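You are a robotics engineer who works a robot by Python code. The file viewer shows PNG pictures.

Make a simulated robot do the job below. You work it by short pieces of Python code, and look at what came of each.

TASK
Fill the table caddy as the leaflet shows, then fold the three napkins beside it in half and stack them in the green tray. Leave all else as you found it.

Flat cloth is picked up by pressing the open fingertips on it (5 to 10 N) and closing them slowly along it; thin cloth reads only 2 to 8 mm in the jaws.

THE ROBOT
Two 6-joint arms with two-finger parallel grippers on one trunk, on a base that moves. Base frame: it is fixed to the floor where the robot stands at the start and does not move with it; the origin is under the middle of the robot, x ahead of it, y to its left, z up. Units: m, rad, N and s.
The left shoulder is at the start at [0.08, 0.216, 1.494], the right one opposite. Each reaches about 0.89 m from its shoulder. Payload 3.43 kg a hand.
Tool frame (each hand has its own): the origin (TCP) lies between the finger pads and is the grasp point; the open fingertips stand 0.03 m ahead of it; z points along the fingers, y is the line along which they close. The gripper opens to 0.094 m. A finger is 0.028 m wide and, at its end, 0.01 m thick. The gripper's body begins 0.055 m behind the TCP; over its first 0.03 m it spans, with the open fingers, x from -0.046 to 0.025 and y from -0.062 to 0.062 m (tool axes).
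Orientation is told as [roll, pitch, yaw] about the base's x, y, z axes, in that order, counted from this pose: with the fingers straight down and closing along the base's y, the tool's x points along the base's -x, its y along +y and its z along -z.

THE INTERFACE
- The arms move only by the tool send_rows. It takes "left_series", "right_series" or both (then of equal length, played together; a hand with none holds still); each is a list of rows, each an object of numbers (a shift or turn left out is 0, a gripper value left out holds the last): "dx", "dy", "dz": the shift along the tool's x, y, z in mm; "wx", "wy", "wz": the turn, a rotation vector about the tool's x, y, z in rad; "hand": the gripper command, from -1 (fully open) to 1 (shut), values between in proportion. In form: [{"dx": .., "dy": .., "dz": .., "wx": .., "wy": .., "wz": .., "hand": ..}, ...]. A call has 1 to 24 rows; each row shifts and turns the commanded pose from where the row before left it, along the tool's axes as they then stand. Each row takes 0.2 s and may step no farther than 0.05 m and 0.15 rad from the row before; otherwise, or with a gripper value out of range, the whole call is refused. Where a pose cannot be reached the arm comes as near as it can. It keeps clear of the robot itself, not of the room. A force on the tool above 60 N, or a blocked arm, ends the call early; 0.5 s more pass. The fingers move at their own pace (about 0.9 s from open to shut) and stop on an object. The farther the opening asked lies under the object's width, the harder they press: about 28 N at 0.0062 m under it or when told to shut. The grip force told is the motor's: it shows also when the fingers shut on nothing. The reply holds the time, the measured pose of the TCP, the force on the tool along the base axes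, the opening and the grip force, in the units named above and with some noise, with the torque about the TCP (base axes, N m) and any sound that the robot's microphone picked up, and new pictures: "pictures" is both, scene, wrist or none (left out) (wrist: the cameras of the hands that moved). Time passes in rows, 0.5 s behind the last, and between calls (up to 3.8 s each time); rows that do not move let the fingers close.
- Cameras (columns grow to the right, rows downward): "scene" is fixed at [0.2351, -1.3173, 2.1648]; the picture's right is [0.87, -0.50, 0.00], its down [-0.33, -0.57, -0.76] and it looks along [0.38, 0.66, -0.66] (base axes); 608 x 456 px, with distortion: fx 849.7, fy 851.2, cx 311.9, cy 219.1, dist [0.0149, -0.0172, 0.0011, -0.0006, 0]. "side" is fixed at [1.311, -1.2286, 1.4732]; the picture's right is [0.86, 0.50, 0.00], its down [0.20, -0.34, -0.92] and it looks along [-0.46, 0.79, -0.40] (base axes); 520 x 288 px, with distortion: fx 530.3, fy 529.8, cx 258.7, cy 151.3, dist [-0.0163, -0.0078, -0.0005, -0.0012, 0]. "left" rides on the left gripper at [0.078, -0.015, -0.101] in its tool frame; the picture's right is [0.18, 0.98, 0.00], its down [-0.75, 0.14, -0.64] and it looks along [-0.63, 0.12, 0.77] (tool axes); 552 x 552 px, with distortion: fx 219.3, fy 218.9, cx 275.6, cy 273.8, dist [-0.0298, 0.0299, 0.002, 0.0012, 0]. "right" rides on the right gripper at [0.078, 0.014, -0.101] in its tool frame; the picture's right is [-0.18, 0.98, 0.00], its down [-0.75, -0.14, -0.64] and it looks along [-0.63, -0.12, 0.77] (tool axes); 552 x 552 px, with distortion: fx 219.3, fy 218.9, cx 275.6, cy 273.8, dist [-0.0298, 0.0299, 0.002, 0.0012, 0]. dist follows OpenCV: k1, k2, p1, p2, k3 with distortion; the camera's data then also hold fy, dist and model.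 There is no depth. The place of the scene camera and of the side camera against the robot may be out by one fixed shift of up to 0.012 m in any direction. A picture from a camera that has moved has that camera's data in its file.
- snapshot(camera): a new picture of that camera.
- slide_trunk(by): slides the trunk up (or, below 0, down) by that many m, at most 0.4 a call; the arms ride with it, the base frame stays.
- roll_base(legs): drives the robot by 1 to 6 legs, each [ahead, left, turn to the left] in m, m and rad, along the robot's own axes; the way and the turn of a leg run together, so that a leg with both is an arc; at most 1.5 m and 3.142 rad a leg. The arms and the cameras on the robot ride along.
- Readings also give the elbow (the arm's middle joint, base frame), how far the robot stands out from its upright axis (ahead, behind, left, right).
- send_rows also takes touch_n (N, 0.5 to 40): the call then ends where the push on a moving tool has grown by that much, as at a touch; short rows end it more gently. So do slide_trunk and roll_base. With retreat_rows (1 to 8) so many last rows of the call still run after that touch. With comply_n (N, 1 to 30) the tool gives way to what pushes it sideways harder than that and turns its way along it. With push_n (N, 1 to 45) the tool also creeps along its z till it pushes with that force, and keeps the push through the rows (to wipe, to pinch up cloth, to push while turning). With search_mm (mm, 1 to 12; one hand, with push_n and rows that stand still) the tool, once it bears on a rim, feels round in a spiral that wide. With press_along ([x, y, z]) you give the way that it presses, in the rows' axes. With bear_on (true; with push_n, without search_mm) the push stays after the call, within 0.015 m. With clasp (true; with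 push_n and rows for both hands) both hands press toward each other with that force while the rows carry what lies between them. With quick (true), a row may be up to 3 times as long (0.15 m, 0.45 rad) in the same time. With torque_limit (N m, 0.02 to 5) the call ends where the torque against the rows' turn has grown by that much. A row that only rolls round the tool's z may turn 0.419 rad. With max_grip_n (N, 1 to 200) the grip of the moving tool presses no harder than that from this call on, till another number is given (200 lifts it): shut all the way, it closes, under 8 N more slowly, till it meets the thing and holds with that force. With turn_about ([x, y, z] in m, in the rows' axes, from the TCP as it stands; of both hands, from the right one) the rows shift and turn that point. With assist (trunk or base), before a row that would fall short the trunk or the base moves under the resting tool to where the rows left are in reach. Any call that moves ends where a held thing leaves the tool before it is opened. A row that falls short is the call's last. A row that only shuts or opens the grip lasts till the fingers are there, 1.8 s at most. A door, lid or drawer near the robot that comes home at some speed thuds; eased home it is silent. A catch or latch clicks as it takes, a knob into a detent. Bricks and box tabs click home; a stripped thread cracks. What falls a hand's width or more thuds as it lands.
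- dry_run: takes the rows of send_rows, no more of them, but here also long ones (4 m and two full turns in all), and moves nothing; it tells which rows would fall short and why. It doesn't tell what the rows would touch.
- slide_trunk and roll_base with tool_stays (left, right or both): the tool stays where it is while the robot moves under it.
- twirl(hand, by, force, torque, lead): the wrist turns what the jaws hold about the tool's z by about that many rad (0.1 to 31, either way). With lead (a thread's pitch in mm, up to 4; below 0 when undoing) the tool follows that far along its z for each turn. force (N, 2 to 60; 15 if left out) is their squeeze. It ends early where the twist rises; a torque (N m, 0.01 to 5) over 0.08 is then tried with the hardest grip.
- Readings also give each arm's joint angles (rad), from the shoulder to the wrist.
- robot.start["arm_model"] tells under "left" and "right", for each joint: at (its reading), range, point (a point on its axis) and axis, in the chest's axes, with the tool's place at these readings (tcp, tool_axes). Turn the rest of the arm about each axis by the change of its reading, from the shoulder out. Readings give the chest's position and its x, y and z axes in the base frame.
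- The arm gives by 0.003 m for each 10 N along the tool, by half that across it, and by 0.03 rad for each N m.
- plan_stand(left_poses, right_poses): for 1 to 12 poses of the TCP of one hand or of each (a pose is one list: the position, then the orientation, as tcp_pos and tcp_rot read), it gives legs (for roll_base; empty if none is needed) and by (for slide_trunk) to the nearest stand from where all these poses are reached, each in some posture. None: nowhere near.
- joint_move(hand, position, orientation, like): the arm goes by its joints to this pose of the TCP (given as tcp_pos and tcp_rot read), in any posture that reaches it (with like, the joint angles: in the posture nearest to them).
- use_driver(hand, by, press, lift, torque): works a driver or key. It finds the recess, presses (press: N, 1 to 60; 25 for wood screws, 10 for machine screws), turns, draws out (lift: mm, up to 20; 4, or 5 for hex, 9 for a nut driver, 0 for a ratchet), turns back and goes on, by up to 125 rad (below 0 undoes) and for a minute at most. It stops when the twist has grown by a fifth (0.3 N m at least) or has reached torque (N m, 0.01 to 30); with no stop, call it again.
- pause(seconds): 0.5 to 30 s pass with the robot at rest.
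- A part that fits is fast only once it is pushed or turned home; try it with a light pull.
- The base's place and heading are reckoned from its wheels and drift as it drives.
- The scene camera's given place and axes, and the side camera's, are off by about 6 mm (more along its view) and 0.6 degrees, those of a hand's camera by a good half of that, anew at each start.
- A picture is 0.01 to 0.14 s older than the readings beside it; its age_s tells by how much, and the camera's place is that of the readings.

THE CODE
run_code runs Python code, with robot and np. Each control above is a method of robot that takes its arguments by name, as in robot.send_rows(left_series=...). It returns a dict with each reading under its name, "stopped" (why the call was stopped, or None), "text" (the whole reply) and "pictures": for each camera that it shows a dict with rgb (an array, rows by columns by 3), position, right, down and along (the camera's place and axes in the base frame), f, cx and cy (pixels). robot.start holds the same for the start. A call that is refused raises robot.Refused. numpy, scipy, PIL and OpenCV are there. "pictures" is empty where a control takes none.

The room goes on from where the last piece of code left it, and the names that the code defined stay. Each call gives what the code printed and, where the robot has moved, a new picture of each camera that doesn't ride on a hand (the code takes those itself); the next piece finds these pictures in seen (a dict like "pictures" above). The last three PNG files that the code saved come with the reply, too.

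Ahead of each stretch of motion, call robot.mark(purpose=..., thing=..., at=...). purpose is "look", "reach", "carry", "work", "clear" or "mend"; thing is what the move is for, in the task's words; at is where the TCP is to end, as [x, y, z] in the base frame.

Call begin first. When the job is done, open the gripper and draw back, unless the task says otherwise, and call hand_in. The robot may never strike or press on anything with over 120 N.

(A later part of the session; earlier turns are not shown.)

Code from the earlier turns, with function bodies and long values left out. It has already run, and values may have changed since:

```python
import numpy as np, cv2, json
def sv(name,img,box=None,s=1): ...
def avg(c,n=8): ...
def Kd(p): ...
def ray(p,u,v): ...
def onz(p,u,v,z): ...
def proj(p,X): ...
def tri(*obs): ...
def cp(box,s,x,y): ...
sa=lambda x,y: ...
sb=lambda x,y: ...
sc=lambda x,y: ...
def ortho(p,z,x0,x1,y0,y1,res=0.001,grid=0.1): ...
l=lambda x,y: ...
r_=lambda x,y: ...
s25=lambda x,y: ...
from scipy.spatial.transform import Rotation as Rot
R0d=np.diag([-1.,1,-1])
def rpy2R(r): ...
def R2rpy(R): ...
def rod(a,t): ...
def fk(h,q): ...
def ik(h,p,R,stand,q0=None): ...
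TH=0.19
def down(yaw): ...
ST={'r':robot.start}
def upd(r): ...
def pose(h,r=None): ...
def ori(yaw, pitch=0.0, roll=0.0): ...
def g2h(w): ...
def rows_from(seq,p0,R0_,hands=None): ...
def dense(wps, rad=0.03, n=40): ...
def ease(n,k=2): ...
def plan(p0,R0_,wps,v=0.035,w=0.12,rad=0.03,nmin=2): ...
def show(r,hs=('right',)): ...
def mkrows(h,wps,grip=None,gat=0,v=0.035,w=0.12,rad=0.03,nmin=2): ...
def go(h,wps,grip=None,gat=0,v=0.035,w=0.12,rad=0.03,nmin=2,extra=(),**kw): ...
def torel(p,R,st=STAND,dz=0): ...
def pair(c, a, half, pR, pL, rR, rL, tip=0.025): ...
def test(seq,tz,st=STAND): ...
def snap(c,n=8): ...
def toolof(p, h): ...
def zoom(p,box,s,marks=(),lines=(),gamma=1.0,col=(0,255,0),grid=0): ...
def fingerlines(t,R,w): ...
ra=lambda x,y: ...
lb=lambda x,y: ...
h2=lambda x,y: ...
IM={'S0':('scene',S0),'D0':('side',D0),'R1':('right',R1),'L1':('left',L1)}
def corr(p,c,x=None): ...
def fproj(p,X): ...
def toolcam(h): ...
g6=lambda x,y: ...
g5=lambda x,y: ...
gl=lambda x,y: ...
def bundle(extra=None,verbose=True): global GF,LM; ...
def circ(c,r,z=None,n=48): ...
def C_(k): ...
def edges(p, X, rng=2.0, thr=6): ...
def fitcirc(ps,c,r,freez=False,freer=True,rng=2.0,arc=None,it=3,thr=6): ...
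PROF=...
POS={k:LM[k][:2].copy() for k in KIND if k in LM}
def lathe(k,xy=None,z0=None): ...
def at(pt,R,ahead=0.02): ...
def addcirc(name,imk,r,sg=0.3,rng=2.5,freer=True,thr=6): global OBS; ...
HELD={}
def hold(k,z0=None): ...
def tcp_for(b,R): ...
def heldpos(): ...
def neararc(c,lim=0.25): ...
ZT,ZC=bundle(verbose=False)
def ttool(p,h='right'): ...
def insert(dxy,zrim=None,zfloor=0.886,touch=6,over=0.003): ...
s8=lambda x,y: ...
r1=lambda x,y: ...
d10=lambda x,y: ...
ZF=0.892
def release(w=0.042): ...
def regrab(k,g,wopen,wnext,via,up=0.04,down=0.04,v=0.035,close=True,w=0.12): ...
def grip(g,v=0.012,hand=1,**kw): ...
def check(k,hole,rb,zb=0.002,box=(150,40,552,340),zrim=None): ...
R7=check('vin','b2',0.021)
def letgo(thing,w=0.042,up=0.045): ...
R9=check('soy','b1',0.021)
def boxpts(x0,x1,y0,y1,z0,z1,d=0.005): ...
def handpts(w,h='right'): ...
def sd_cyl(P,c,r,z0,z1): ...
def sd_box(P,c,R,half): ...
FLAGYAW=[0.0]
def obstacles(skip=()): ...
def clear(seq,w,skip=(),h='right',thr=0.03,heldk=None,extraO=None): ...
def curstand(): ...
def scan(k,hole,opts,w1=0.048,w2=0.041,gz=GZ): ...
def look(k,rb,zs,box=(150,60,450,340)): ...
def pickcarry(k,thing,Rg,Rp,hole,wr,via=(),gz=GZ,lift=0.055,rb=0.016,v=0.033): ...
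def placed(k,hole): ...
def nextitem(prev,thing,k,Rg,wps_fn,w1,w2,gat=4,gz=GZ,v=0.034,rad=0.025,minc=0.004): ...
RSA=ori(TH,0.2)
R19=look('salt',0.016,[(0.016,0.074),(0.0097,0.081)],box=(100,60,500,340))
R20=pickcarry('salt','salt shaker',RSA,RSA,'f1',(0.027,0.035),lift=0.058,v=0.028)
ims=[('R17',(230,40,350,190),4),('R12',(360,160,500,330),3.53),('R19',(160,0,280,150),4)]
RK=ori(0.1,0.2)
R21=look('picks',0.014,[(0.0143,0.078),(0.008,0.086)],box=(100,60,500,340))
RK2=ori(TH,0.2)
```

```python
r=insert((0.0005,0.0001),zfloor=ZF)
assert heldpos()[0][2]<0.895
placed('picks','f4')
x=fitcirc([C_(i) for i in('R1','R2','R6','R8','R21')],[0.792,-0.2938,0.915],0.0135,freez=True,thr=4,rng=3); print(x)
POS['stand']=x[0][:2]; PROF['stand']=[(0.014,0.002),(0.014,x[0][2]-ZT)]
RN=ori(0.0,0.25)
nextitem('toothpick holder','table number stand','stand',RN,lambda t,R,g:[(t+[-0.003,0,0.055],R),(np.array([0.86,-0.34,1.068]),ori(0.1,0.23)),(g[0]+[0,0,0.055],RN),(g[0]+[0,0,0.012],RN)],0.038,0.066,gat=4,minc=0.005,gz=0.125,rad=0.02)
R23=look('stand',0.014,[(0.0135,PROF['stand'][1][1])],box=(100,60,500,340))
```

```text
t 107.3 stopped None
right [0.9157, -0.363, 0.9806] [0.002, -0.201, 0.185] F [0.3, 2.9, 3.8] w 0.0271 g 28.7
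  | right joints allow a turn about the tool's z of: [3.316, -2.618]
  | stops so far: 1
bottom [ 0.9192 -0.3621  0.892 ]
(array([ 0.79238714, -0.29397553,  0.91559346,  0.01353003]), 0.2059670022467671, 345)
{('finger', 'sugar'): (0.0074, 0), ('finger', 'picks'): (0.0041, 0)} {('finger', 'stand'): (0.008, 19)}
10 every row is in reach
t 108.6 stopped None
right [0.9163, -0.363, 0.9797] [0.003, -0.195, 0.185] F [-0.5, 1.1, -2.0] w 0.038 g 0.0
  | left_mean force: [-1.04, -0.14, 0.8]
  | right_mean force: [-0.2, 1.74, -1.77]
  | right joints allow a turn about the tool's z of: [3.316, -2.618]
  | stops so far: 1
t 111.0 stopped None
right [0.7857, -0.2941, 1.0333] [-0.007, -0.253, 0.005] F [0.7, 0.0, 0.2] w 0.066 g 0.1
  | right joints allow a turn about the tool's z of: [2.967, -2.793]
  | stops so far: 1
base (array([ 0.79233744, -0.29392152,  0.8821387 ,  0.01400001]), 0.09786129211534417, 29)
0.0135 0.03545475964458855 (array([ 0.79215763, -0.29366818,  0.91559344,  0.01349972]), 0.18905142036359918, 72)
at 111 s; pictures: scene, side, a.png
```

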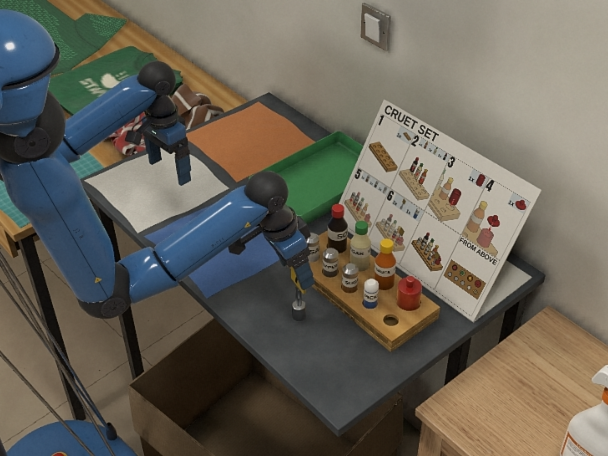

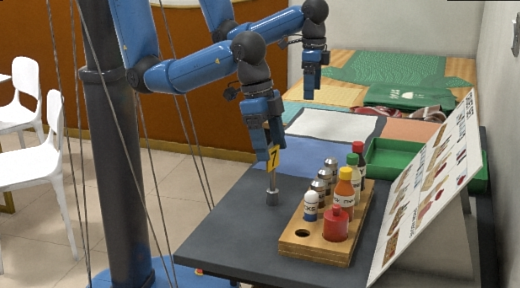

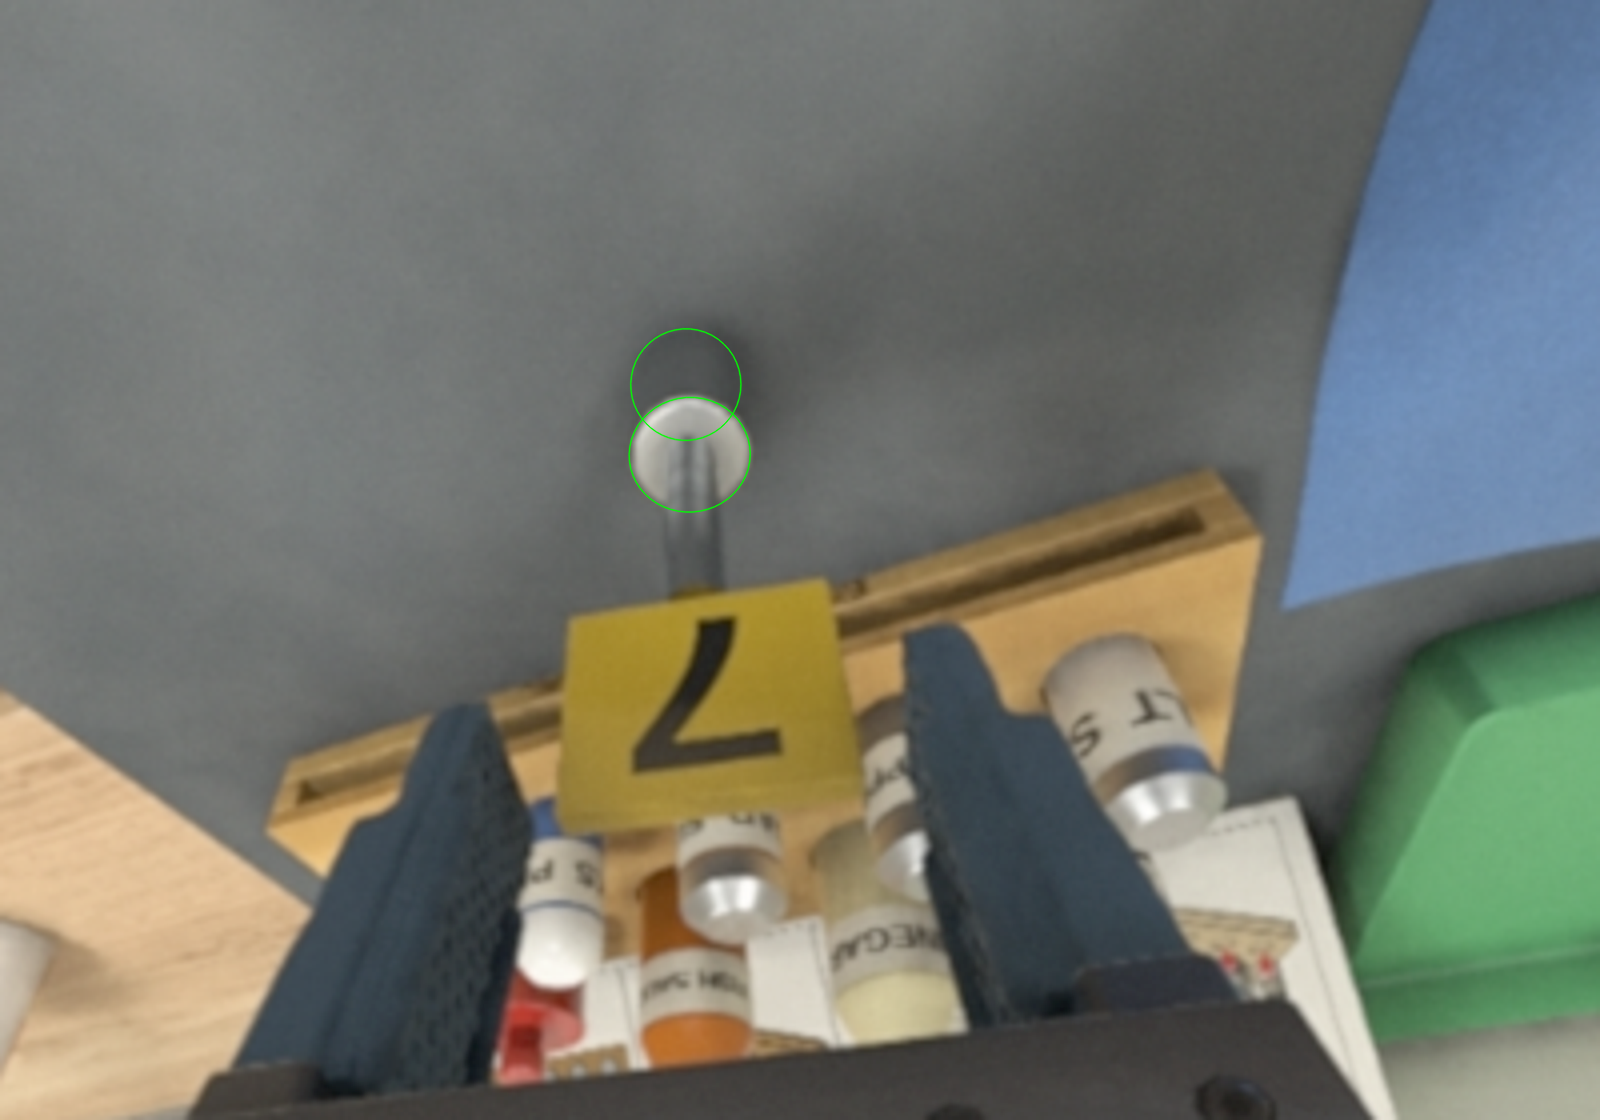

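```python
IM['R23']=('right',R23)
POS['stand']=np.array([0.7923,-0.2938])
RN2=ori(0.181,0.25)
R24=pickcarry('stand','table number stand',RN,RN2,'f5',(0.044,0.053),via=[([0.865,-0.412,0.94],ori(0.14,0.25))],gz=0.125,lift=0.05,rb=0.014,v=0.032)
t,R=ttool(R24); hb=t+R@HELD['o']; print(fitcirc([corr(R24,'right')],hb+[0,0,0.0355],0.0135,freer=False,thr=3))
```

```text
t 112.9 stopped None
right [0.7883, -0.2937, 1.0242] [-0.007, -0.253, 0.007] F [-0.3, 0.8, -2.0] w 0.0495 g 27.8
  | left_mean force: [-0.37, 0.52, 0.88]
  | right_mean force: [-0.55, 0.0, -1.86]
  | right joints allow a turn about the tool's z of: [2.967, -2.793]
  | stops so far: 1
10 {('held', 'caddy'): (0.0078, 25)}
t 115.4 stopped None
right [0.9254, -0.4238, 1.0657] [0.002, -0.251, 0.176] F [1.0, 1.5, 0.2] w 0.0495 g 27.3
  | right joints allow a turn about the tool's z of: [3.316, -2.443]
  | stops so far: 1
pred bottom [ 0.9289 -0.4219  0.9217] fit [ 0.9294 -0.4219  0.9237  0.014 ] 0.15 33 free r [ 0.9306 -0.4221  0.9237  0.0151] 0.19
hole [ 0.9297 -0.4212  0.9137] fit [ 0.9297 -0.4214  0.9137  0.0153] 0.07 36
delta pred [0.8 0.7] delta fit [0.3 0.5]
(array([ 0.92994416, -0.42183948,  0.95716766,  0.01350003]), 0.20055103096490245, 75)
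at 115 s; pictures: scene, side, a.png, b.png
```

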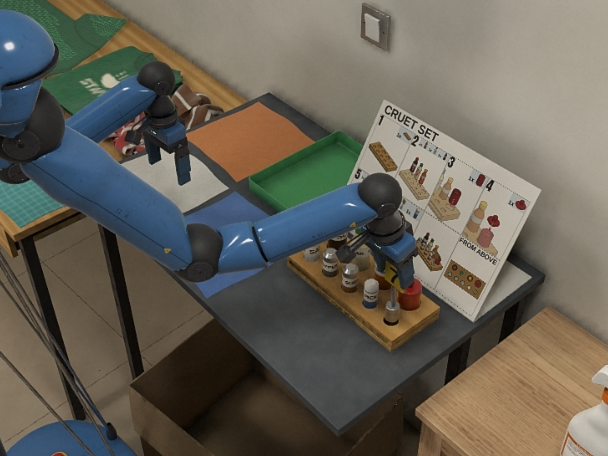

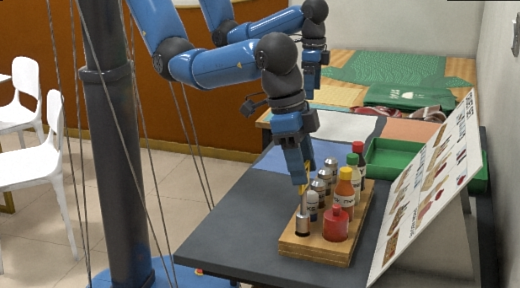

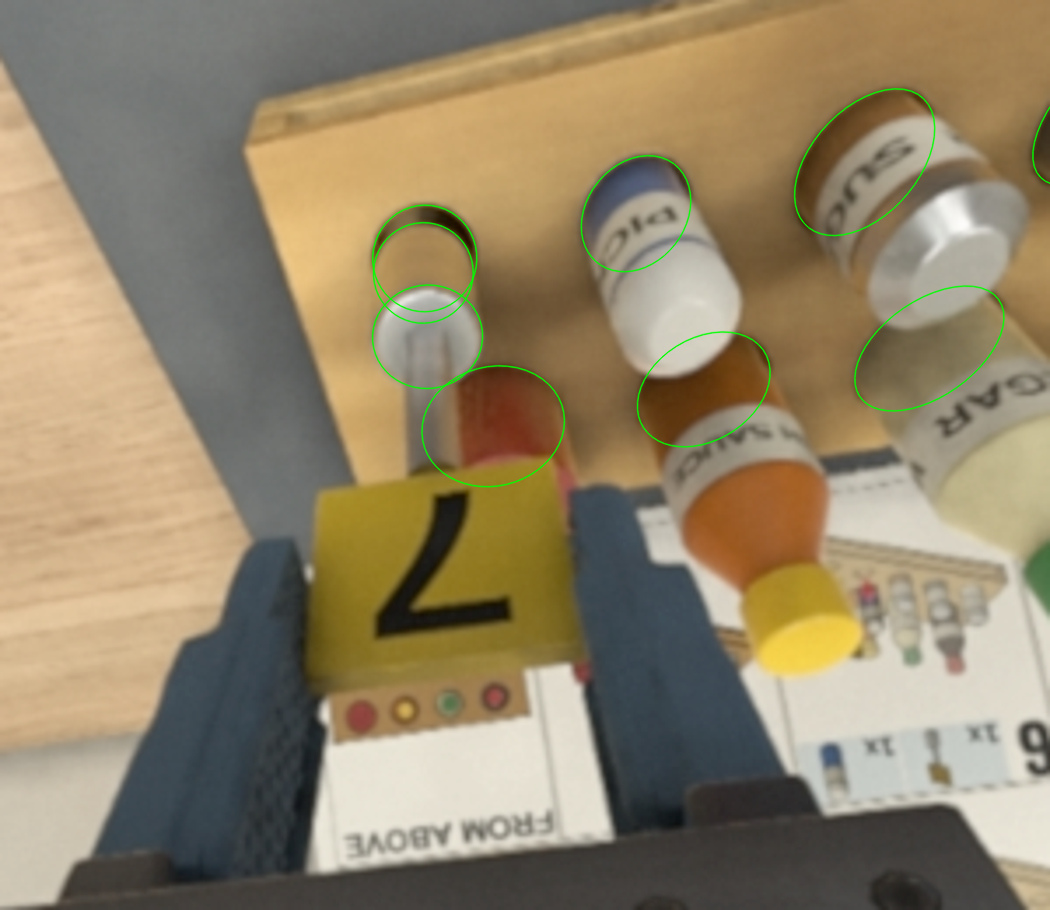

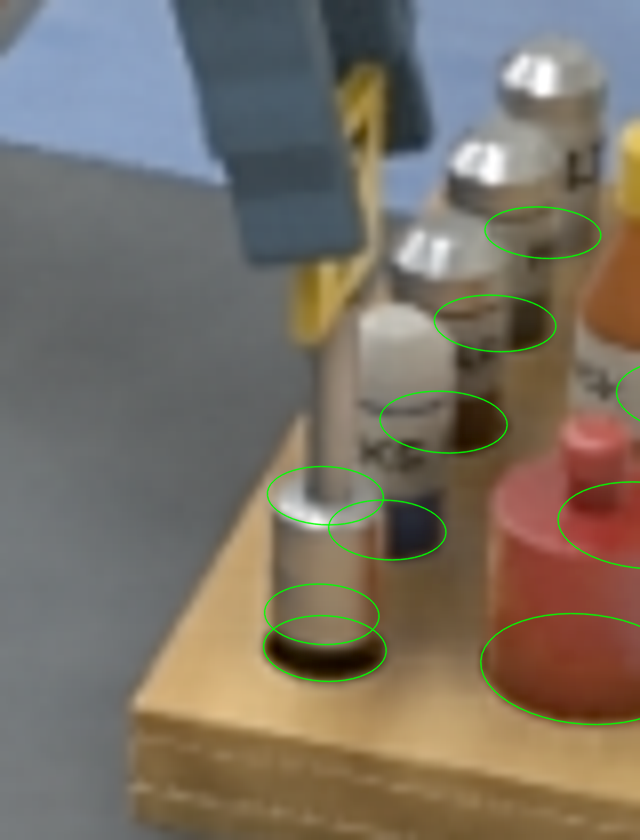

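```python
r=insert((0.0001,0.0004),zfloor=ZF)
assert heldpos()[0][2]<0.895
placed('stand','f5'); FLAGYAW[0]=0.181
t,R=letgo('table number stand',0.064)
IM['R9']=('right',R9); IM['R20']=('right',R20); IM['R7']=('right',R7)
def orth2(p,z,x0,x1,y0,y1,res): return ortho(p,z,x0,x1,y0,y1,res,0.05)
sv('a.png',np.hstack([orth2(C_(i),0.917,0.85,1.25,-0.12,0.24,0.0007) for i in('S0','D0','R9')]))
sv('b.png',orth2(C_('L1'),0.882,0.52,0.98,-0.2,0.45,0.0005))
sv('c.png',orth2(C_('S0'),0.882,0.52,1.2,-0.2,0.5,0.0006))
```

```text
t 118.0 stopped None
right [0.9252, -0.4226, 1.0361] [-0.002, -0.253, 0.176] F [1.0, 0.3, 4.5] w 0.0495 g 27.7
  | right joints allow a turn about the tool's z of: [3.491, -2.443]
  | stops so far: 1
bottom [ 0.929  -0.4213  0.892 ]
t 119.9 stopped None
right [0.9261, -0.4227, 1.0363] [0.002, -0.25, 0.176] F [0.4, 1.2, -1.4] w 0.0644 g 0.0
  | left_mean force: [-0.17, 0.74, 0.47]
  | right_mean force: [0.18, 1.32, -1.15]
  | right joints allow a turn about the tool's z of: [3.491, -2.443]
  | stops so far: 1
at 120 s; pictures: scene, side, a.png, b.png, c.png
```

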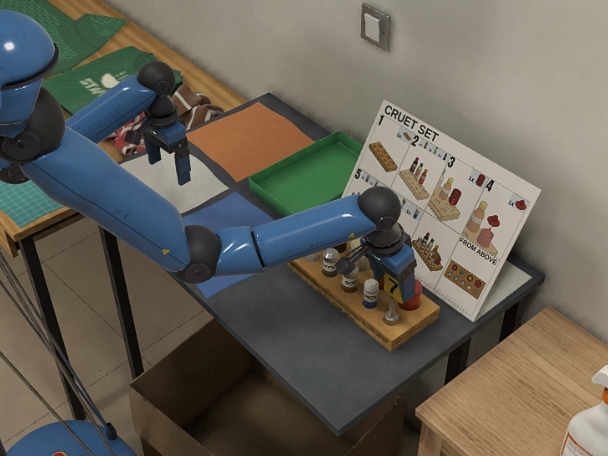

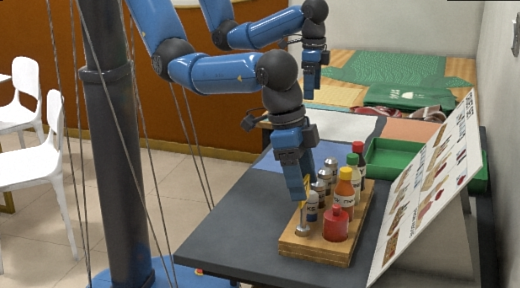

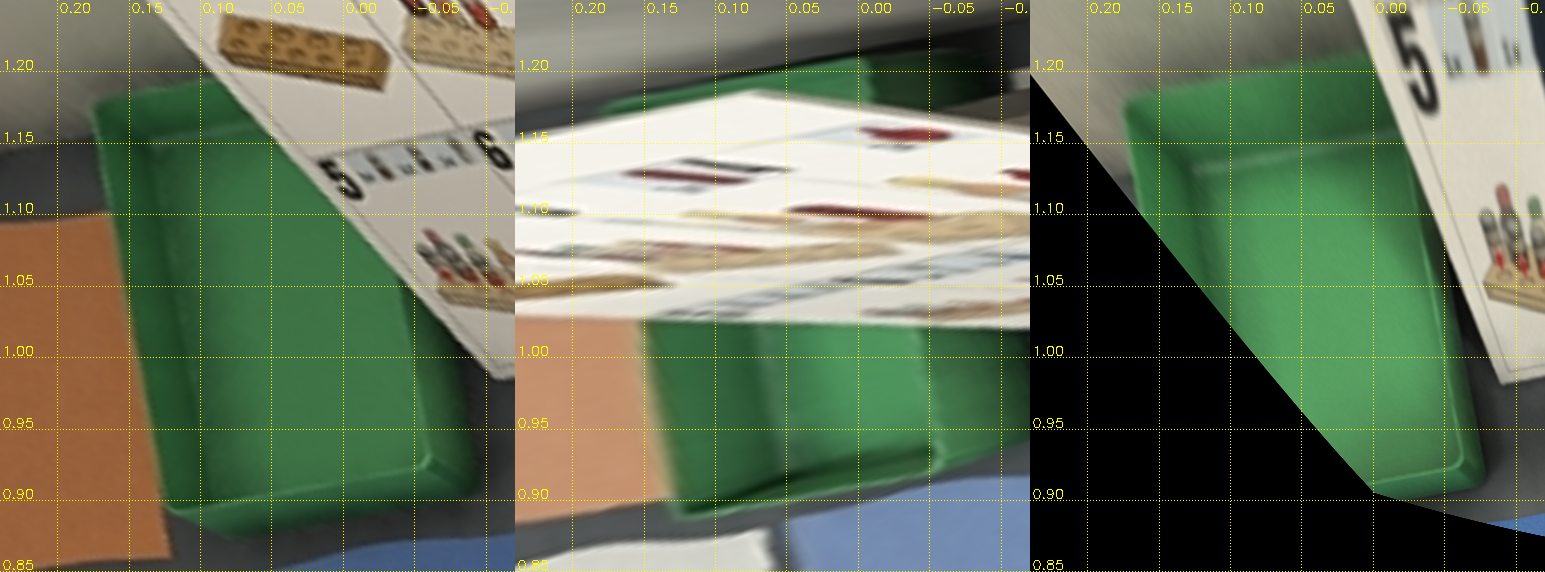

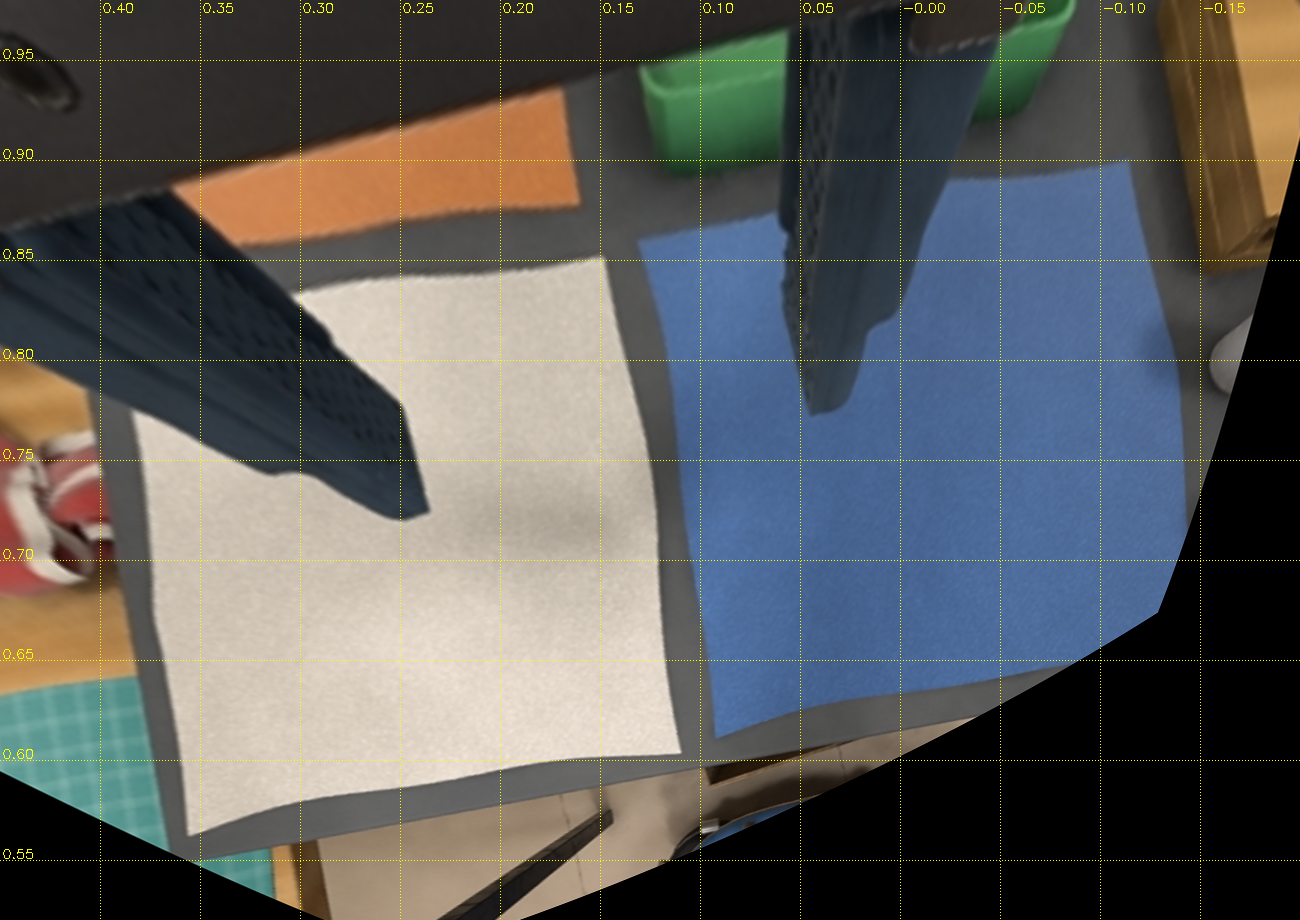

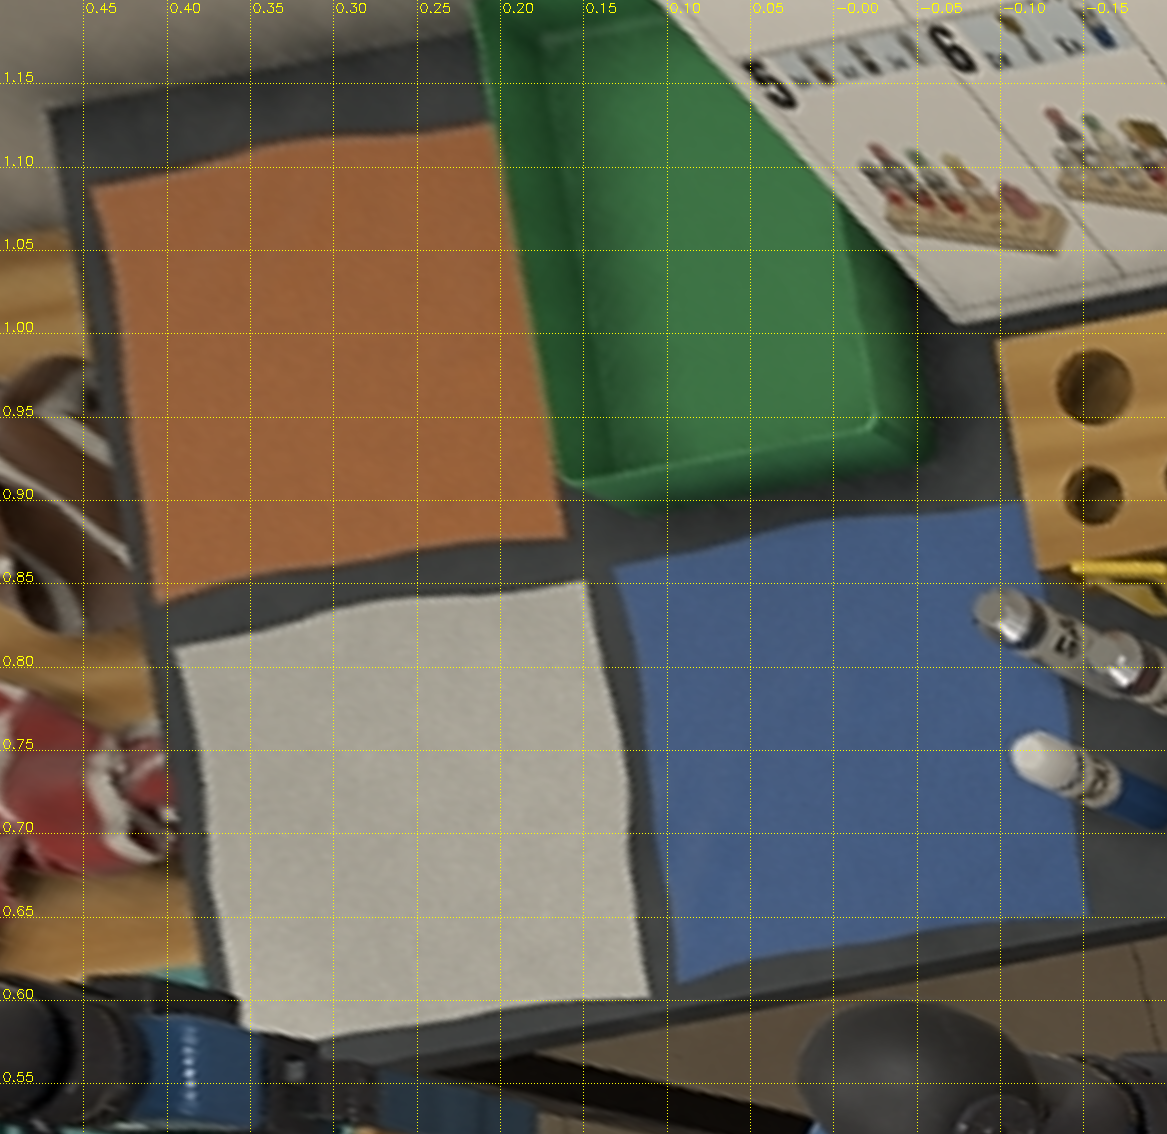

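```python
TT=0.172; TC=np.array([1.05,0.0575,0]); TU=np.array([np.cos(TT),np.sin(TT),0]); TV=np.array([-np.sin(TT),np.cos(TT),0])
def ori2(a,pitch,roll,flip=False):
    # a: heading of the crease (left hand -> right hand); pitch: fingers point along +a; roll>0: fingers point to the left of a
    R=rod([0,0,1],a)@rod([1,0,0],roll)@rod([0,1,0],-pitch)@R0d
    return R@rod([0,0,1],np.pi) if flip else R
GP=0.025; HL,HRt=0.095,0.085
def pair(c,a,pL,pR,rL,rR,hl=None,hr=None):
    e=np.array([np.cos(a),np.sin(a),0]); RL_=ori2(a,pL,rL); RR_=ori2(a,pR,rR,True); c=np.array(c,float)
    return (c-(hl or HL)*e-GP*RL_[:,2],RL_),(c+(hr or HRt)*e-GP*RR_[:,2],RR_)
def segd(a,b,c,d):
    s=np.linspace(0,1,15); P=a+(b-a)*s[:,None]; Q=c+(d-c)*s[:,None]
    return np.linalg.norm(P[:,None]-Q[None],axis=-1).min()
def evalpair(pr,st,qL=None,qR=None):
    a=ik('left',*pr[0],st,qL if qL is not None else np.array([0,.3,0,1.3,0,-1.5,-1.])); b=ik('right',*pr[1],st,qR if qR is not None else np.array([0,.3,0,1.3,0,-1.5,-1.8]))
    A=[(a[2][4],a[2][5]),(a[2][5],pr[0][0]-0.06*pr[0][1][:,2])]; B=[(b[2][4],b[2][5]),(b[2][5],pr[1][0]-0.06*pr[1][1][:,2])]
    d=min(segd(*x,*y) for x in A for y in B)
    return a,b,d
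def fmt(res):
    a,b,d=res; return 'L %.3f q4 %.2f q6 %.2f q7 %.2f | R %.3f q4 %.2f q6 %.2f q7 %.2f | gap %.3f'%(a[1],a[0][3],a[0][5],a[0][6],b[1],b[0][3],b[0][5],b[0][6],d)
def tr(u,v,z): return TC+u*TU+v*TV+[0,0,z]
A0=0.16-np.pi/2
for hd in (0.45,0.55,0.65):
    print('heading',hd)
    for name,pr,tz in (('blue',pair((0.755,-0.011,0.892),A0,.35,.35,0,0),1.42),('white',pair((0.7075,0.252,0.892),A0,.35,.35,0,0),1.42),
        ('start',pair(tr(-0.008,-0.065,1.0),TT,.42,.55,-0.55,-0.35),1.24),('end',pair(tr(-0.008,0.05,0.91),TT,.42,.6,-0.45,-0.1),1.24),('end',pair(tr(-0.008,0.05,0.91),TT,.42,.6,-0.45,-0.1),1.18)):
        print('  ',name,tz,fmt(evalpair(pr,(0.2418,-0.084,hd,tz))))
```

```text
heading 0.45
   blue 1.42 L 0.000 q4 1.25 q6 -1.64 q7 -1.41 | R 0.000 q4 1.64 q6 -1.93 q7 -1.26 | gap 0.169
   white 1.42 L 0.000 q4 1.08 q6 -1.75 q7 -1.92 | R 0.000 q4 0.82 q6 -1.77 q7 -0.73 | gap 0.167
   start 1.24 L 0.000 q4 0.97 q6 -1.41 q7 0.46 | R 0.000 q4 0.61 q6 -1.35 q7 -2.96 | gap 0.053
   end 1.24 L 0.000 q4 1.03 q6 -1.40 q7 0.27 | R 0.009 q4 0.22 q6 -0.94 q7 -2.66 | gap 0.107
   end 1.18 L 0.000 q4 1.11 q6 -1.52 q7 0.31 | R 0.002 q4 0.22 q6 -1.05 q7 -2.70 | gap 0.102
heading 0.55
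   blue 1.42 L 0.000 q4 1.12 q6 -1.59 q7 -1.43 | R 0.000 q4 1.71 q6 -1.94 q7 -1.28 | gap 0.169
   white 1.42 L 0.000 q4 0.94 q6 -1.69 q7 -1.92 | R 0.000 q4 0.99 q6 -1.85 q7 -0.74 | gap 0.168
   start 1.24 L 0.000 q4 0.77 q6 -1.31 q7 0.42 | R 0.004 q4 0.83 q6 -1.46 q7 -3.00 | gap 0.041
   end 1.24 L 0.000 q4 0.84 q6 -1.31 q7 0.23 | R 0.000 q4 0.55 q6 -1.13 q7 -2.74 | gap 0.097
   end 1.18 L 0.000 q4 0.94 q6 -1.44 q7 0.28 | R 0.000 q4 0.70 q6 -1.29 q7 -2.79 | gap 0.089
heading 0.65
   blue 1.42 L 0.000 q4 0.98 q6 -1.54 q7 -1.46 | R 0.000 q4 1.78 q6 -1.95 q7 -1.31 | gap 0.169
   white 1.42 L 0.000 q4 0.75 q6 -1.60 q7 -1.94 | R 0.000 q4 1.13 q6 -1.91 q7 -0.75 | gap 0.169
   start 1.24 L 0.000 q4 0.44 q6 -1.15 q7 0.34 | R 0.013 q4 0.96 q6 -1.52 q7 -3.00 | gap 0.029
   end 1.24 L 0.000 q4 0.58 q6 -1.19 q7 0.17 | R 0.000 q4 0.81 q6 -1.25 q7 -2.80 | gap 0.089
   end 1.18 L 0.000 q4 0.72 q6 -1.34 q7 0.23 | R 0.000 q4 0.91 q6 -1.39 q7 -2.84 | gap 0.082
at 120 s; pictures: none, as the robot has not moved
```

```python
for (x,y,hd) in ((0.228,-0.086,0.5),(0.24,-0.125,0.5),(0.215,-0.05,0.5),(0.236,-0.086,0.42)):
    print(x,y,hd)
    for name,pr,tz in (('start',pair(tr(-0.008,-0.06,1.0),TT,.42,.58,-0.9,-0.15),1.24),('mid',pair(tr(-0.008,-0.005,0.955),TT,.42,.6,-0.8,-0.1),1.24),('end',pair(tr(-0.008,0.045,0.91),TT,.42,.66,-0.65,-0.05),1.24),('end',pair(tr(-0.008,0.045,0.91),TT,.42,.62,-0.65,-0.05),1.19),('start',pair(tr(-0.008,-0.06,1.0),TT,.42,.58,-0.9,-0.15),1.19)):
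        print('  ',name,tz,fmt(evalpair(pr,(x+0.002,y+0.002,hd,tz))))
```

```text
0.228 -0.086 0.5
   start 1.24 L 0.000 q4 0.84 q6 -1.20 q7 0.37 | R 0.000 q4 0.79 q6 -1.37 q7 -2.98 | gap 0.116
   mid 1.24 L 0.000 q4 0.85 q6 -1.24 q7 0.28 | R 0.000 q4 0.63 q6 -1.21 q7 -2.86 | gap 0.129
   end 1.24 L 0.000 q4 0.83 q6 -1.25 q7 0.20 | R 0.000 q4 0.40 q6 -0.97 q7 -2.71 | gap 0.126
   end 1.19 L 0.000 q4 0.92 q6 -1.36 q7 0.27 | R 0.000 q4 0.48 q6 -1.12 q7 -2.76 | gap 0.125
   start 1.19 L 0.000 q4 0.90 q6 -1.28 q7 0.44 | R 0.000 q4 0.81 q6 -1.46 q7 -3.00 | gap 0.107
0.24 -0.125 0.5
   start 1.24 L 0.000 q4 0.94 q6 -1.28 q7 0.36 | R 0.000 q4 0.73 q6 -1.36 q7 -2.91 | gap 0.123
   mid 1.24 L 0.000 q4 0.93 q6 -1.31 q7 0.26 | R 0.000 q4 0.50 q6 -1.16 q7 -2.77 | gap 0.137
   end 1.24 L 0.000 q4 0.89 q6 -1.31 q7 0.16 | R 0.006 q4 0.22 q6 -0.88 q7 -2.60 | gap 0.132
   end 1.19 L 0.000 q4 0.98 q6 -1.42 q7 0.23 | R 0.003 q4 0.22 q6 -1.00 q7 -2.65 | gap 0.135
   start 1.19 L 0.000 q4 1.00 q6 -1.36 q7 0.43 | R 0.000 q4 0.75 q6 -1.44 q7 -2.94 | gap 0.115
0.215 -0.05 0.5
   start 1.24 L 0.000 q4 0.68 q6 -1.10 q7 0.35 | R 0.006 q4 0.77 q6 -1.36 q7 -3.00 | gap 0.110
   mid 1.24 L 0.000 q4 0.72 q6 -1.15 q7 0.28 | R 0.000 q4 0.68 q6 -1.22 q7 -2.92 | gap 0.123
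   end 1.24 L 0.000 q4 0.71 q6 -1.17 q7 0.21 | R 0.000 q4 0.53 q6 -1.02 q7 -2.79 | gap 0.120
   end 1.19 L 0.000 q4 0.82 q6 -1.29 q7 0.29 | R 0.000 q4 0.58 q6 -1.16 q7 -2.83 | gap 0.118
   start 1.19 L 0.000 q4 0.76 q6 -1.19 q7 0.43 | R 0.009 q4 0.78 q6 -1.44 q7 -3.00 | gap 0.100
0.236 -0.086 0.42
   start 1.24 L 0.000 q4 1.05 q6 -1.28 q7 0.44 | R 0.000 q4 0.68 q6 -1.32 q7 -2.95 | gap 0.123
   mid 1.24 L 0.000 q4 1.06 q6 -1.32 q7 0.35 | R 0.000 q4 0.45 q6 -1.12 q7 -2.81 | gap 0.136
   end 1.24 L 0.000 q4 1.04 q6 -1.34 q7 0.25 | R 0.006 q4 0.22 q6 -0.86 q7 -2.65 | gap 0.130
   end 1.19 L 0.000 q4 1.12 q6 -1.44 q7 0.32 | R 0.004 q4 0.22 q6 -0.98 q7 -2.70 | gap 0.133
   start 1.19 L 0.000 q4 1.10 q6 -1.36 q7 0.51 | R 0.000 q4 0.70 q6 -1.40 q7 -2.97 | gap 0.114
at 120 s; pictures: none, as the robot has not moved
```

```python
HL,HRt=0.095,0.082
from scipy.interpolate import PchipInterpolator
def par2pair(q):
    pr=pair(q[:3],q[3],q[4],q[5],q[6],q[7]); yo=q[8] if len(q)>8 else 0
    if yo:
        R=pr[1][1]@rod([0,0,1],yo); pr=(pr[0],(pr[1][0],R))
    return pr
def dualpath(keys,v=0.03,w=0.11,nmin=3,k=2):
    K=np.array(keys,float); prs=[par2pair(q) for q in K]
    def dist(a,b): return max(max(np.linalg.norm(a[i][0]-b[i][0])/v,Rot.from_matrix(a[i][1].T@b[i][1]).magnitude()/w) for i in(0,1))
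    s=np.r_[0,np.cumsum([dist(prs[i],prs[i+1]) for i in range(len(prs)-1)])]
    f=PchipInterpolator(s,K,axis=0); ss=np.linspace(0,s[-1],200); D=[par2pair(q) for q in f(ss)]
    S=np.r_[0,np.cumsum([dist(D[i],D[i+1]) for i in range(199)])]
    n=nmin
    while np.max(np.diff(np.r_[0,ease(n,k)]))*S[-1]>1.0: n+=1
    Q=f(np.interp(ease(n,k)*S[-1],S,ss)); return [par2pair(q) for q in Q],Q
def trayO():
    Rt=rod([0,0,1],TT); o={}
    def f(P):
        return np.minimum.reduce([sd_box(P,tr(u,v,0.899),Rt,np.array(h)) for u,v,h in((0,0.094,(0.148,0.002,0.019)),(0,-0.094,(0.148,0.002,0.019)),(0.146,0,(0.002,0.096,0.019)),(-0.146,0,(0.002,0.096,0.019)))])
    return {'tray':f,'wall':lambda P:0.155-(P-TC)@TU}
def checkdual(prs,st,w=0.006,Q=None,verbose=False):
    qL=qR=None; worst=[0,0,9,9,9,0,0]
    for i,pr in enumerate(prs):
        res=evalpair(pr,st,qL,qR); qL,qR=res[0][0],res[1][0]
        if verbose or res[0][1]>0.001 or res[1][1]>0.001 or res[2]<0.1: print('   ',i,fmt(res))
        worst=[max(worst[0],res[0][1]),max(worst[1],res[1][1]),min(worst[2],res[2]),min(worst[3],qL[3]),min(worst[4],qR[3]),max(worst[5],-min(qL[5],qR[5])),max(worst[6],-qR[6])]
    print('  errL,errR,gap,q4L,q4R,q6,q7R',np.round(worst,3))
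    print('  L',clear([p[0] for p in prs],w,h='left',extraO=trayO()),'R',clear([p[1] for p in prs],w,h='right',extraO=trayO()))
    if Q is not None:
        O=obstacles(); O.update(trayO()); O.pop('table'); best={}
        for q in Q:
            e=np.array([np.cos(q[3]),np.sin(q[3]),0]); P=np.array([q[:3]+a*e-[0,0,b] for a in np.linspace(-0.125,0.125,26) for b in np.linspace(0,0.11,12)])
            for k,f in O.items(): best[k]=min(best.get(k,9),round(float(f(P).min()),3))
        print('  cloth',{k:v for k,v in best.items() if v<0.04})
ST2=(0.228,-0.086,0.5); PP=0.42; ZG=0.892; TZP=1.40; TZL=1.22
LAY0=lambda dz=0:[*tr(-0.008,-0.058,1.005+dz),TT,PP,0.58,-0.9,-0.15,0.12]
LAY1=[*tr(-0.008,0.045,0.912),TT,PP,0.63,-0.65,-0.05,0.0]
NB=np.array([0.755,-0.011])
keys=[[*NB,ZG,A0,PP,PP,0,0,0],[NB[0]+0.005,NB[1],0.95,A0,PP,PP,0.05,0.3,0],[NB[0]+0.03,NB[1]+0.015,1.035,A0+0.1,PP,PP,0.1,0.6,0],[0.92,0.05,1.12,-0.7,PP,0.52,-0.25,0.45,0.05],LAY0(TZP-TZL)]
prs,Q=dualpath(keys); print(len(prs)); checkdual(prs,(0.23,-0.084,0.5,TZP),Q=Q,verbose=True)
prs,Q=dualpath([LAY0(),LAY1],v=0.015); print(len(prs)); checkdual(prs,(0.23,-0.084,0.5,TZL),verbose=True)
print(fmt(evalpair(par2pair([*NB,ZG+0.025,A0,PP,PP,0,0,0]),(0.23,-0.084,0.5,TZP))))
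```

```text
26
    0 L 0.000 q4 1.20 q6 -1.65 q7 -1.43 | R 0.000 q4 1.69 q6 -1.99 q7 -1.28 | gap 0.162
    1 L 0.000 q4 1.24 q6 -1.67 q7 -1.41 | R 0.000 q4 1.76 q6 -1.97 q7 -1.26 | gap 0.162
    2 L 0.000 q4 1.31 q6 -1.72 q7 -1.39 | R 0.000 q4 1.86 q6 -1.95 q7 -1.25 | gap 0.163
    3 L 0.000 q4 1.37 q6 -1.76 q7 -1.37 | R 0.000 q4 1.96 q6 -1.92 q7 -1.23 | gap 0.164
    4 L 0.000 q4 1.42 q6 -1.81 q7 -1.34 | R 0.000 q4 2.03 q6 -1.89 q7 -1.23 | gap 0.166
    5 L 0.000 q4 1.48 q6 -1.85 q7 -1.30 | R 0.000 q4 2.10 q6 -1.84 q7 -1.24 | gap 0.168
    6 L 0.000 q4 1.52 q6 -1.88 q7 -1.24 | R 0.000 q4 2.14 q6 -1.80 q7 -1.28 | gap 0.170
    7 L 0.000 q4 1.52 q6 -1.91 q7 -1.18 | R 0.000 q4 2.13 q6 -1.81 q7 -1.37 | gap 0.169
    8 L 0.000 q4 1.48 q6 -1.92 q7 -1.10 | R 0.000 q4 2.09 q6 -1.80 q7 -1.46 | gap 0.168
    9 L 0.000 q4 1.43 q6 -1.93 q7 -1.02 | R 0.000 q4 2.04 q6 -1.79 q7 -1.54 | gap 0.167
    10 L 0.000 q4 1.36 q6 -1.93 q7 -0.93 | R 0.000 q4 1.97 q6 -1.77 q7 -1.62 | gap 0.166
    11 L 0.000 q4 1.28 q6 -1.92 q7 -0.84 | R 0.000 q4 1.90 q6 -1.75 q7 -1.69 | gap 0.164
    12 L 0.000 q4 1.20 q6 -1.90 q7 -0.74 | R 0.000 q4 1.82 q6 -1.72 q7 -1.77 | gap 0.163
    13 L 0.000 q4 1.13 q6 -1.88 q7 -0.65 | R 0.000 q4 1.74 q6 -1.70 q7 -1.85 | gap 0.162
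    14 L 0.000 q4 1.07 q6 -1.85 q7 -0.54 | R 0.000 q4 1.67 q6 -1.67 q7 -1.94 | gap 0.162
    15 L 0.000 q4 1.01 q6 -1.82 q7 -0.44 | R 0.000 q4 1.59 q6 -1.66 q7 -2.02 | gap 0.162
    16 L 0.000 q4 0.96 q6 -1.78 q7 -0.34 | R 0.000 q4 1.50 q6 -1.64 q7 -2.11 | gap 0.161
    17 L 0.000 q4 0.92 q6 -1.73 q7 -0.25 | R 0.000 q4 1.41 q6 -1.62 q7 -2.21 | gap 0.160
    18 L 0.000 q4 0.88 q6 -1.68 q7 -0.15 | R 0.000 q4 1.32 q6 -1.60 q7 -2.30 | gap 0.158
    19 L 0.000 q4 0.86 q6 -1.62 q7 -0.06 | R 0.000 q4 1.22 q6 -1.58 q7 -2.39 | gap 0.151
    20 L 0.000 q4 0.85 q6 -1.56 q7 0.04 | R 0.000 q4 1.13 q6 -1.56 q7 -2.49 | gap 0.143
    21 L 0.000 q4 0.84 q6 -1.50 q7 0.13 | R 0.000 q4 1.03 q6 -1.53 q7 -2.58 | gap 0.135
    22 L 0.000 q4 0.85 q6 -1.42 q7 0.23 | R 0.000 q4 0.95 q6 -1.49 q7 -2.68 | gap 0.127
    23 L 0.000 q4 0.86 q6 -1.34 q7 0.32 | R 0.000 q4 0.88 q6 -1.46 q7 -2.77 | gap 0.119
    24 L 0.000 q4 0.87 q6 -1.28 q7 0.38 | R 0.000 q4 0.84 q6 -1.44 q7 -2.84 | gap 0.114
    25 L 0.000 q4 0.88 q6 -1.25 q7 0.41 | R 0.000 q4 0.83 q6 -1.43 q7 -2.87 | gap 0.111
  errL,errR,gap,q4L,q4R,q6,q7R [0.    0.    0.111 0.844 0.827 1.988 2.872]
  L {('finger', 'table'): (0.0071, 0)} R {('finger', 'table'): (0.0067, 0)}
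  cloth {'wall': 0.038}
12
    0 L 0.000 q4 0.88 q6 -1.25 q7 0.40 | R 0.000 q4 0.82 q6 -1.42 q7 -2.87 | gap 0.111
    1 L 0.000 q4 0.88 q6 -1.26 q7 0.39 | R 0.000 q4 0.81 q6 -1.40 q7 -2.86 | gap 0.113
    2 L 0.000 q4 0.89 q6 -1.27 q7 0.37 | R 0.000 q4 0.80 q6 -1.38 q7 -2.85 | gap 0.115
    3 L 0.000 q4 0.89 q6 -1.28 q7 0.36 | R 0.000 q4 0.77 q6 -1.35 q7 -2.84 | gap 0.116
    4 L 0.000 q4 0.89 q6 -1.28 q7 0.34 | R 0.000 q4 0.75 q6 -1.32 q7 -2.83 | gap 0.118
    5 L 0.000 q4 0.89 q6 -1.29 q7 0.32 | R 0.000 q4 0.72 q6 -1.29 q7 -2.82 | gap 0.119
    6 L 0.000 q4 0.89 q6 -1.29 q7 0.31 | R 0.000 q4 0.69 q6 -1.25 q7 -2.81 | gap 0.121
    7 L 0.000 q4 0.89 q6 -1.30 q7 0.29 | R 0.000 q4 0.65 q6 -1.21 q7 -2.79 | gap 0.122
    8 L 0.000 q4 0.89 q6 -1.30 q7 0.27 | R 0.000 q4 0.61 q6 -1.17 q7 -2.78 | gap 0.123
    9 L 0.000 q4 0.88 q6 -1.30 q7 0.25 | R 0.000 q4 0.55 q6 -1.13 q7 -2.76 | gap 0.124
    10 L 0.000 q4 0.88 q6 -1.30 q7 0.24 | R 0.000 q4 0.50 q6 -1.09 q7 -2.75 | gap 0.125
    11 L 0.000 q4 0.87 q6 -1.30 q7 0.23 | R 0.000 q4 0.48 q6 -1.07 q7 -2.74 | gap 0.126
  errL,errR,gap,q4L,q4R,q6,q7R [0.    0.    0.111 0.874 0.476 1.421 2.868]
  L {('finger', 'tray'): (0.0128, 11), ('finger', 'table'): (0.0149, 11), ('body', 'tray'): (0.0291, 9)} R {('body', 'leaflet'): (0.0224, 0), ('finger', 'table'): (0.0189, 11), ('finger', 'tray'): (0.0256, 11), ('body', 'tray'): (0.029, 11)}
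L 0.000 q4 1.25 q6 -1.71 q7 -1.40 | R 0.012 q4 1.72 q6 -2.01 q7 -1.31 | gap 0.162
at 120 s; pictures: none, as the robot has not moved
```

```python
TZP=1.43
def resample(h,wps,n,rad=0.03):
    p0,R_=pose(h); P,T,sl=dense([(p0,R_)]+list(wps),rad); Rs=sl(T)
    ds=np.maximum(np.linalg.norm(np.diff(P,axis=0),axis=1)/0.035,(Rs[:-1].inv()*Rs[1:]).magnitude()/0.125)+1e-9
    S=np.r_[0,np.cumsum(ds)]; s=ease(n)*S[-1]
    return list(zip(np.stack([np.interp(s,S,P[:,i]) for i in range(3)],-1),sl(np.interp(s,S,T)).as_matrix()))
def dualrows(prs,hands=None,hr=None):
    return dict(left_series=rows_from([p[0] for p in prs],*pose('left'),hands),right_series=rows_from([p[1] for p in prs],*pose('right'),hr if hr is not None else hands))
def maxstep(d): return [round(max(np.linalg.norm([r_[k] for k in ks]) for s in d.values() for r_ in s),3) for ks in(('dx','dy','dz'),('wx','wy','wz'))]
hov=par2pair([*NB,ZG+0.03+1.494-TZP,A0,PP,PP,0,0,0]); hL=torel(*hov[0],st=ST2); hR=torel(*hov[1],st=ST2); print(hL[0],hR[0],R2rpy(hL[1]),R2rpy(hR[1]))
t,R=pose('right')
wR=[(t+[-0.01,0,0.05],R),(np.array([0.82,-0.36,1.065]),ori2(-1.9,0.2,0.3,True)@rod([0,0,1],0.45)),hR]
n=19
sR=resample('right',wR,n,0.025); sL=resample('left',[hL],n); prs=list(zip(sL,sR))
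print([R2rpy(s[1]).round(2).tolist() for s in sR[::3]])
checkdual(prs,curstand(),w=0.064)
hands=[None]*n; hands[7]=g2h(0.05)
d=dualrows(prs,hands); print(maxstep(d),robot.dry_run(**d)['text'])
```

```text
[ 0.77891986 -0.04002254  1.00882722] [ 0.76265882 -0.216274    1.00882722] [ 0.         -0.42       -1.66279633] [2.22044605e-16 4.20000000e-01 1.47879633e+00]
[[0.0, -0.25, 0.18], [-0.07, -0.22, 0.28], [-0.23, -0.1, 0.53], [-0.35, 0.05, 0.76], [-0.26, 0.22, 1.01], [-0.12, 0.35, 1.28], [-0.0, 0.42, 1.48]]
  errL,errR,gap,q4L,q4R,q6,q7R [0.    0.    0.162 1.169 1.321 1.994 1.285]
  L {} R {('finger', 'stand'): (0.0064, 0)}
[np.float64(24.321), np.float64(0.114)] every row is in reach
at 120 s; pictures: scene, side
```

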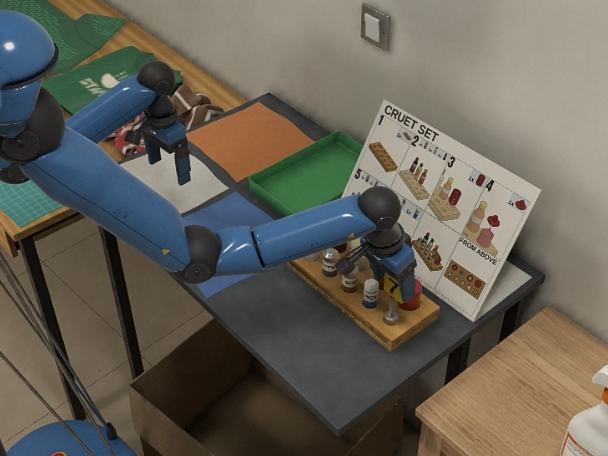

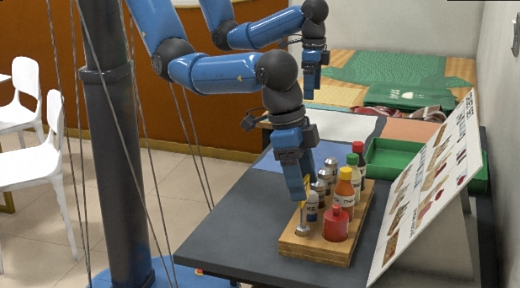

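```python
B2=('left','right')
robot.mark(purpose='reach',thing='blue napkin',at=hov[1][0].round(3).tolist())
r=upd(robot.send_rows(**d)); show(r,B2)
def leg_to(st):
    b=ST['r']['robot x, y, heading']; th=st[2]-b[2]
    dd=rod([0,0,1],-b[2])[:2,:2]@(np.array(st[:2])-b[:2])
    Vm=np.array([[np.sin(th),-(1-np.cos(th))],[1-np.cos(th),np.sin(th)]])/th
    al=np.linalg.solve(Vm,dd); return [float(al[0]),float(al[1]),float(th)]
if r['stopped'] is None:
    print(leg_to(ST2)); r=upd(robot.roll_base(legs=[leg_to(ST2)])); print(r['text'])
    LA=snap('left',5); RA=snap('right',8)
    sv('a.png',LA['rgb'],None,2); sv('b.png',RA['rgb'],None,2)
    sv('c.png',np.hstack([orth2(corr(LA,'left'),0.882,0.55,1.0,-0.25,0.3,0.0007),orth2(corr(RA,'right'),0.882,0.55,1.0,-0.25,0.3,0.0007)]))
```

```text
t 124.2 stopped None
left [0.7787, -0.0398, 1.0086] [0.0, -0.417, -1.663] F [0.7, -0.5, 2.8] w 0.0495 g 0.1
right [0.7612, -0.2163, 1.0057] [-0.007, 0.417, 1.48] F [1.4, -0.4, -1.2] w 0.0505 g 0.0
  | left joints allow a turn about the tool's z of: [1.571, -4.363]
  | right joints allow a turn about the tool's z of: [4.189, -1.571]
  | stops so far: 1
[-0.011386761298083326, 0.004468985983316538, 0.252]
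time_s: 125.6
left_tcp_pos: [0.74, 0.0913, 1.0084]
left_tcp_rot: [0.0, -0.417, -1.41]
left_contact_force: [1.2, 1.7, 0.7]
left_moment: [-0.08, 0.13, -0.13]
left_gripper_width: 0.0495
left_grip_force: 0.2
left_joint angles: [-0.442, 0.511, 0.0, 1.175, 0.415, -1.634, -1.429]
left_elbow: [0.406, 0.156, 1.196]
right_tcp_pos: [0.7675, -0.0841, 1.0046]
right_tcp_rot: [0.0, 0.421, 1.733]
right_contact_force: [-0.2, 0.9, 0.2]
right_moment: [-0.39, 0.03, 0.17]
right_gripper_width: 0.0505
right_grip_force: 0.1
right_joint angles: [-0.091, 0.188, 0.0, 1.646, -0.419, -1.984, -1.283]
right_elbow: [0.49, -0.177, 1.145]
trunk travel left (down, up): [-0.826, 0.014]
robot x, y, heading: [0.2252, -0.0837, 0.504]
stands out: [0.62, 0.37, 0.35, 0.38]
chest position: [0.2315, -0.0857, 1.4941]
chest axes: [[0.8775, 0.4796, -0.0006], [-0.4795, 0.8775, 0.0016], [0.0013, -0.0012, 1.0]]
stops so far: 1
at 126 s; pictures: scene, side, a.png, b.png, c.png
```

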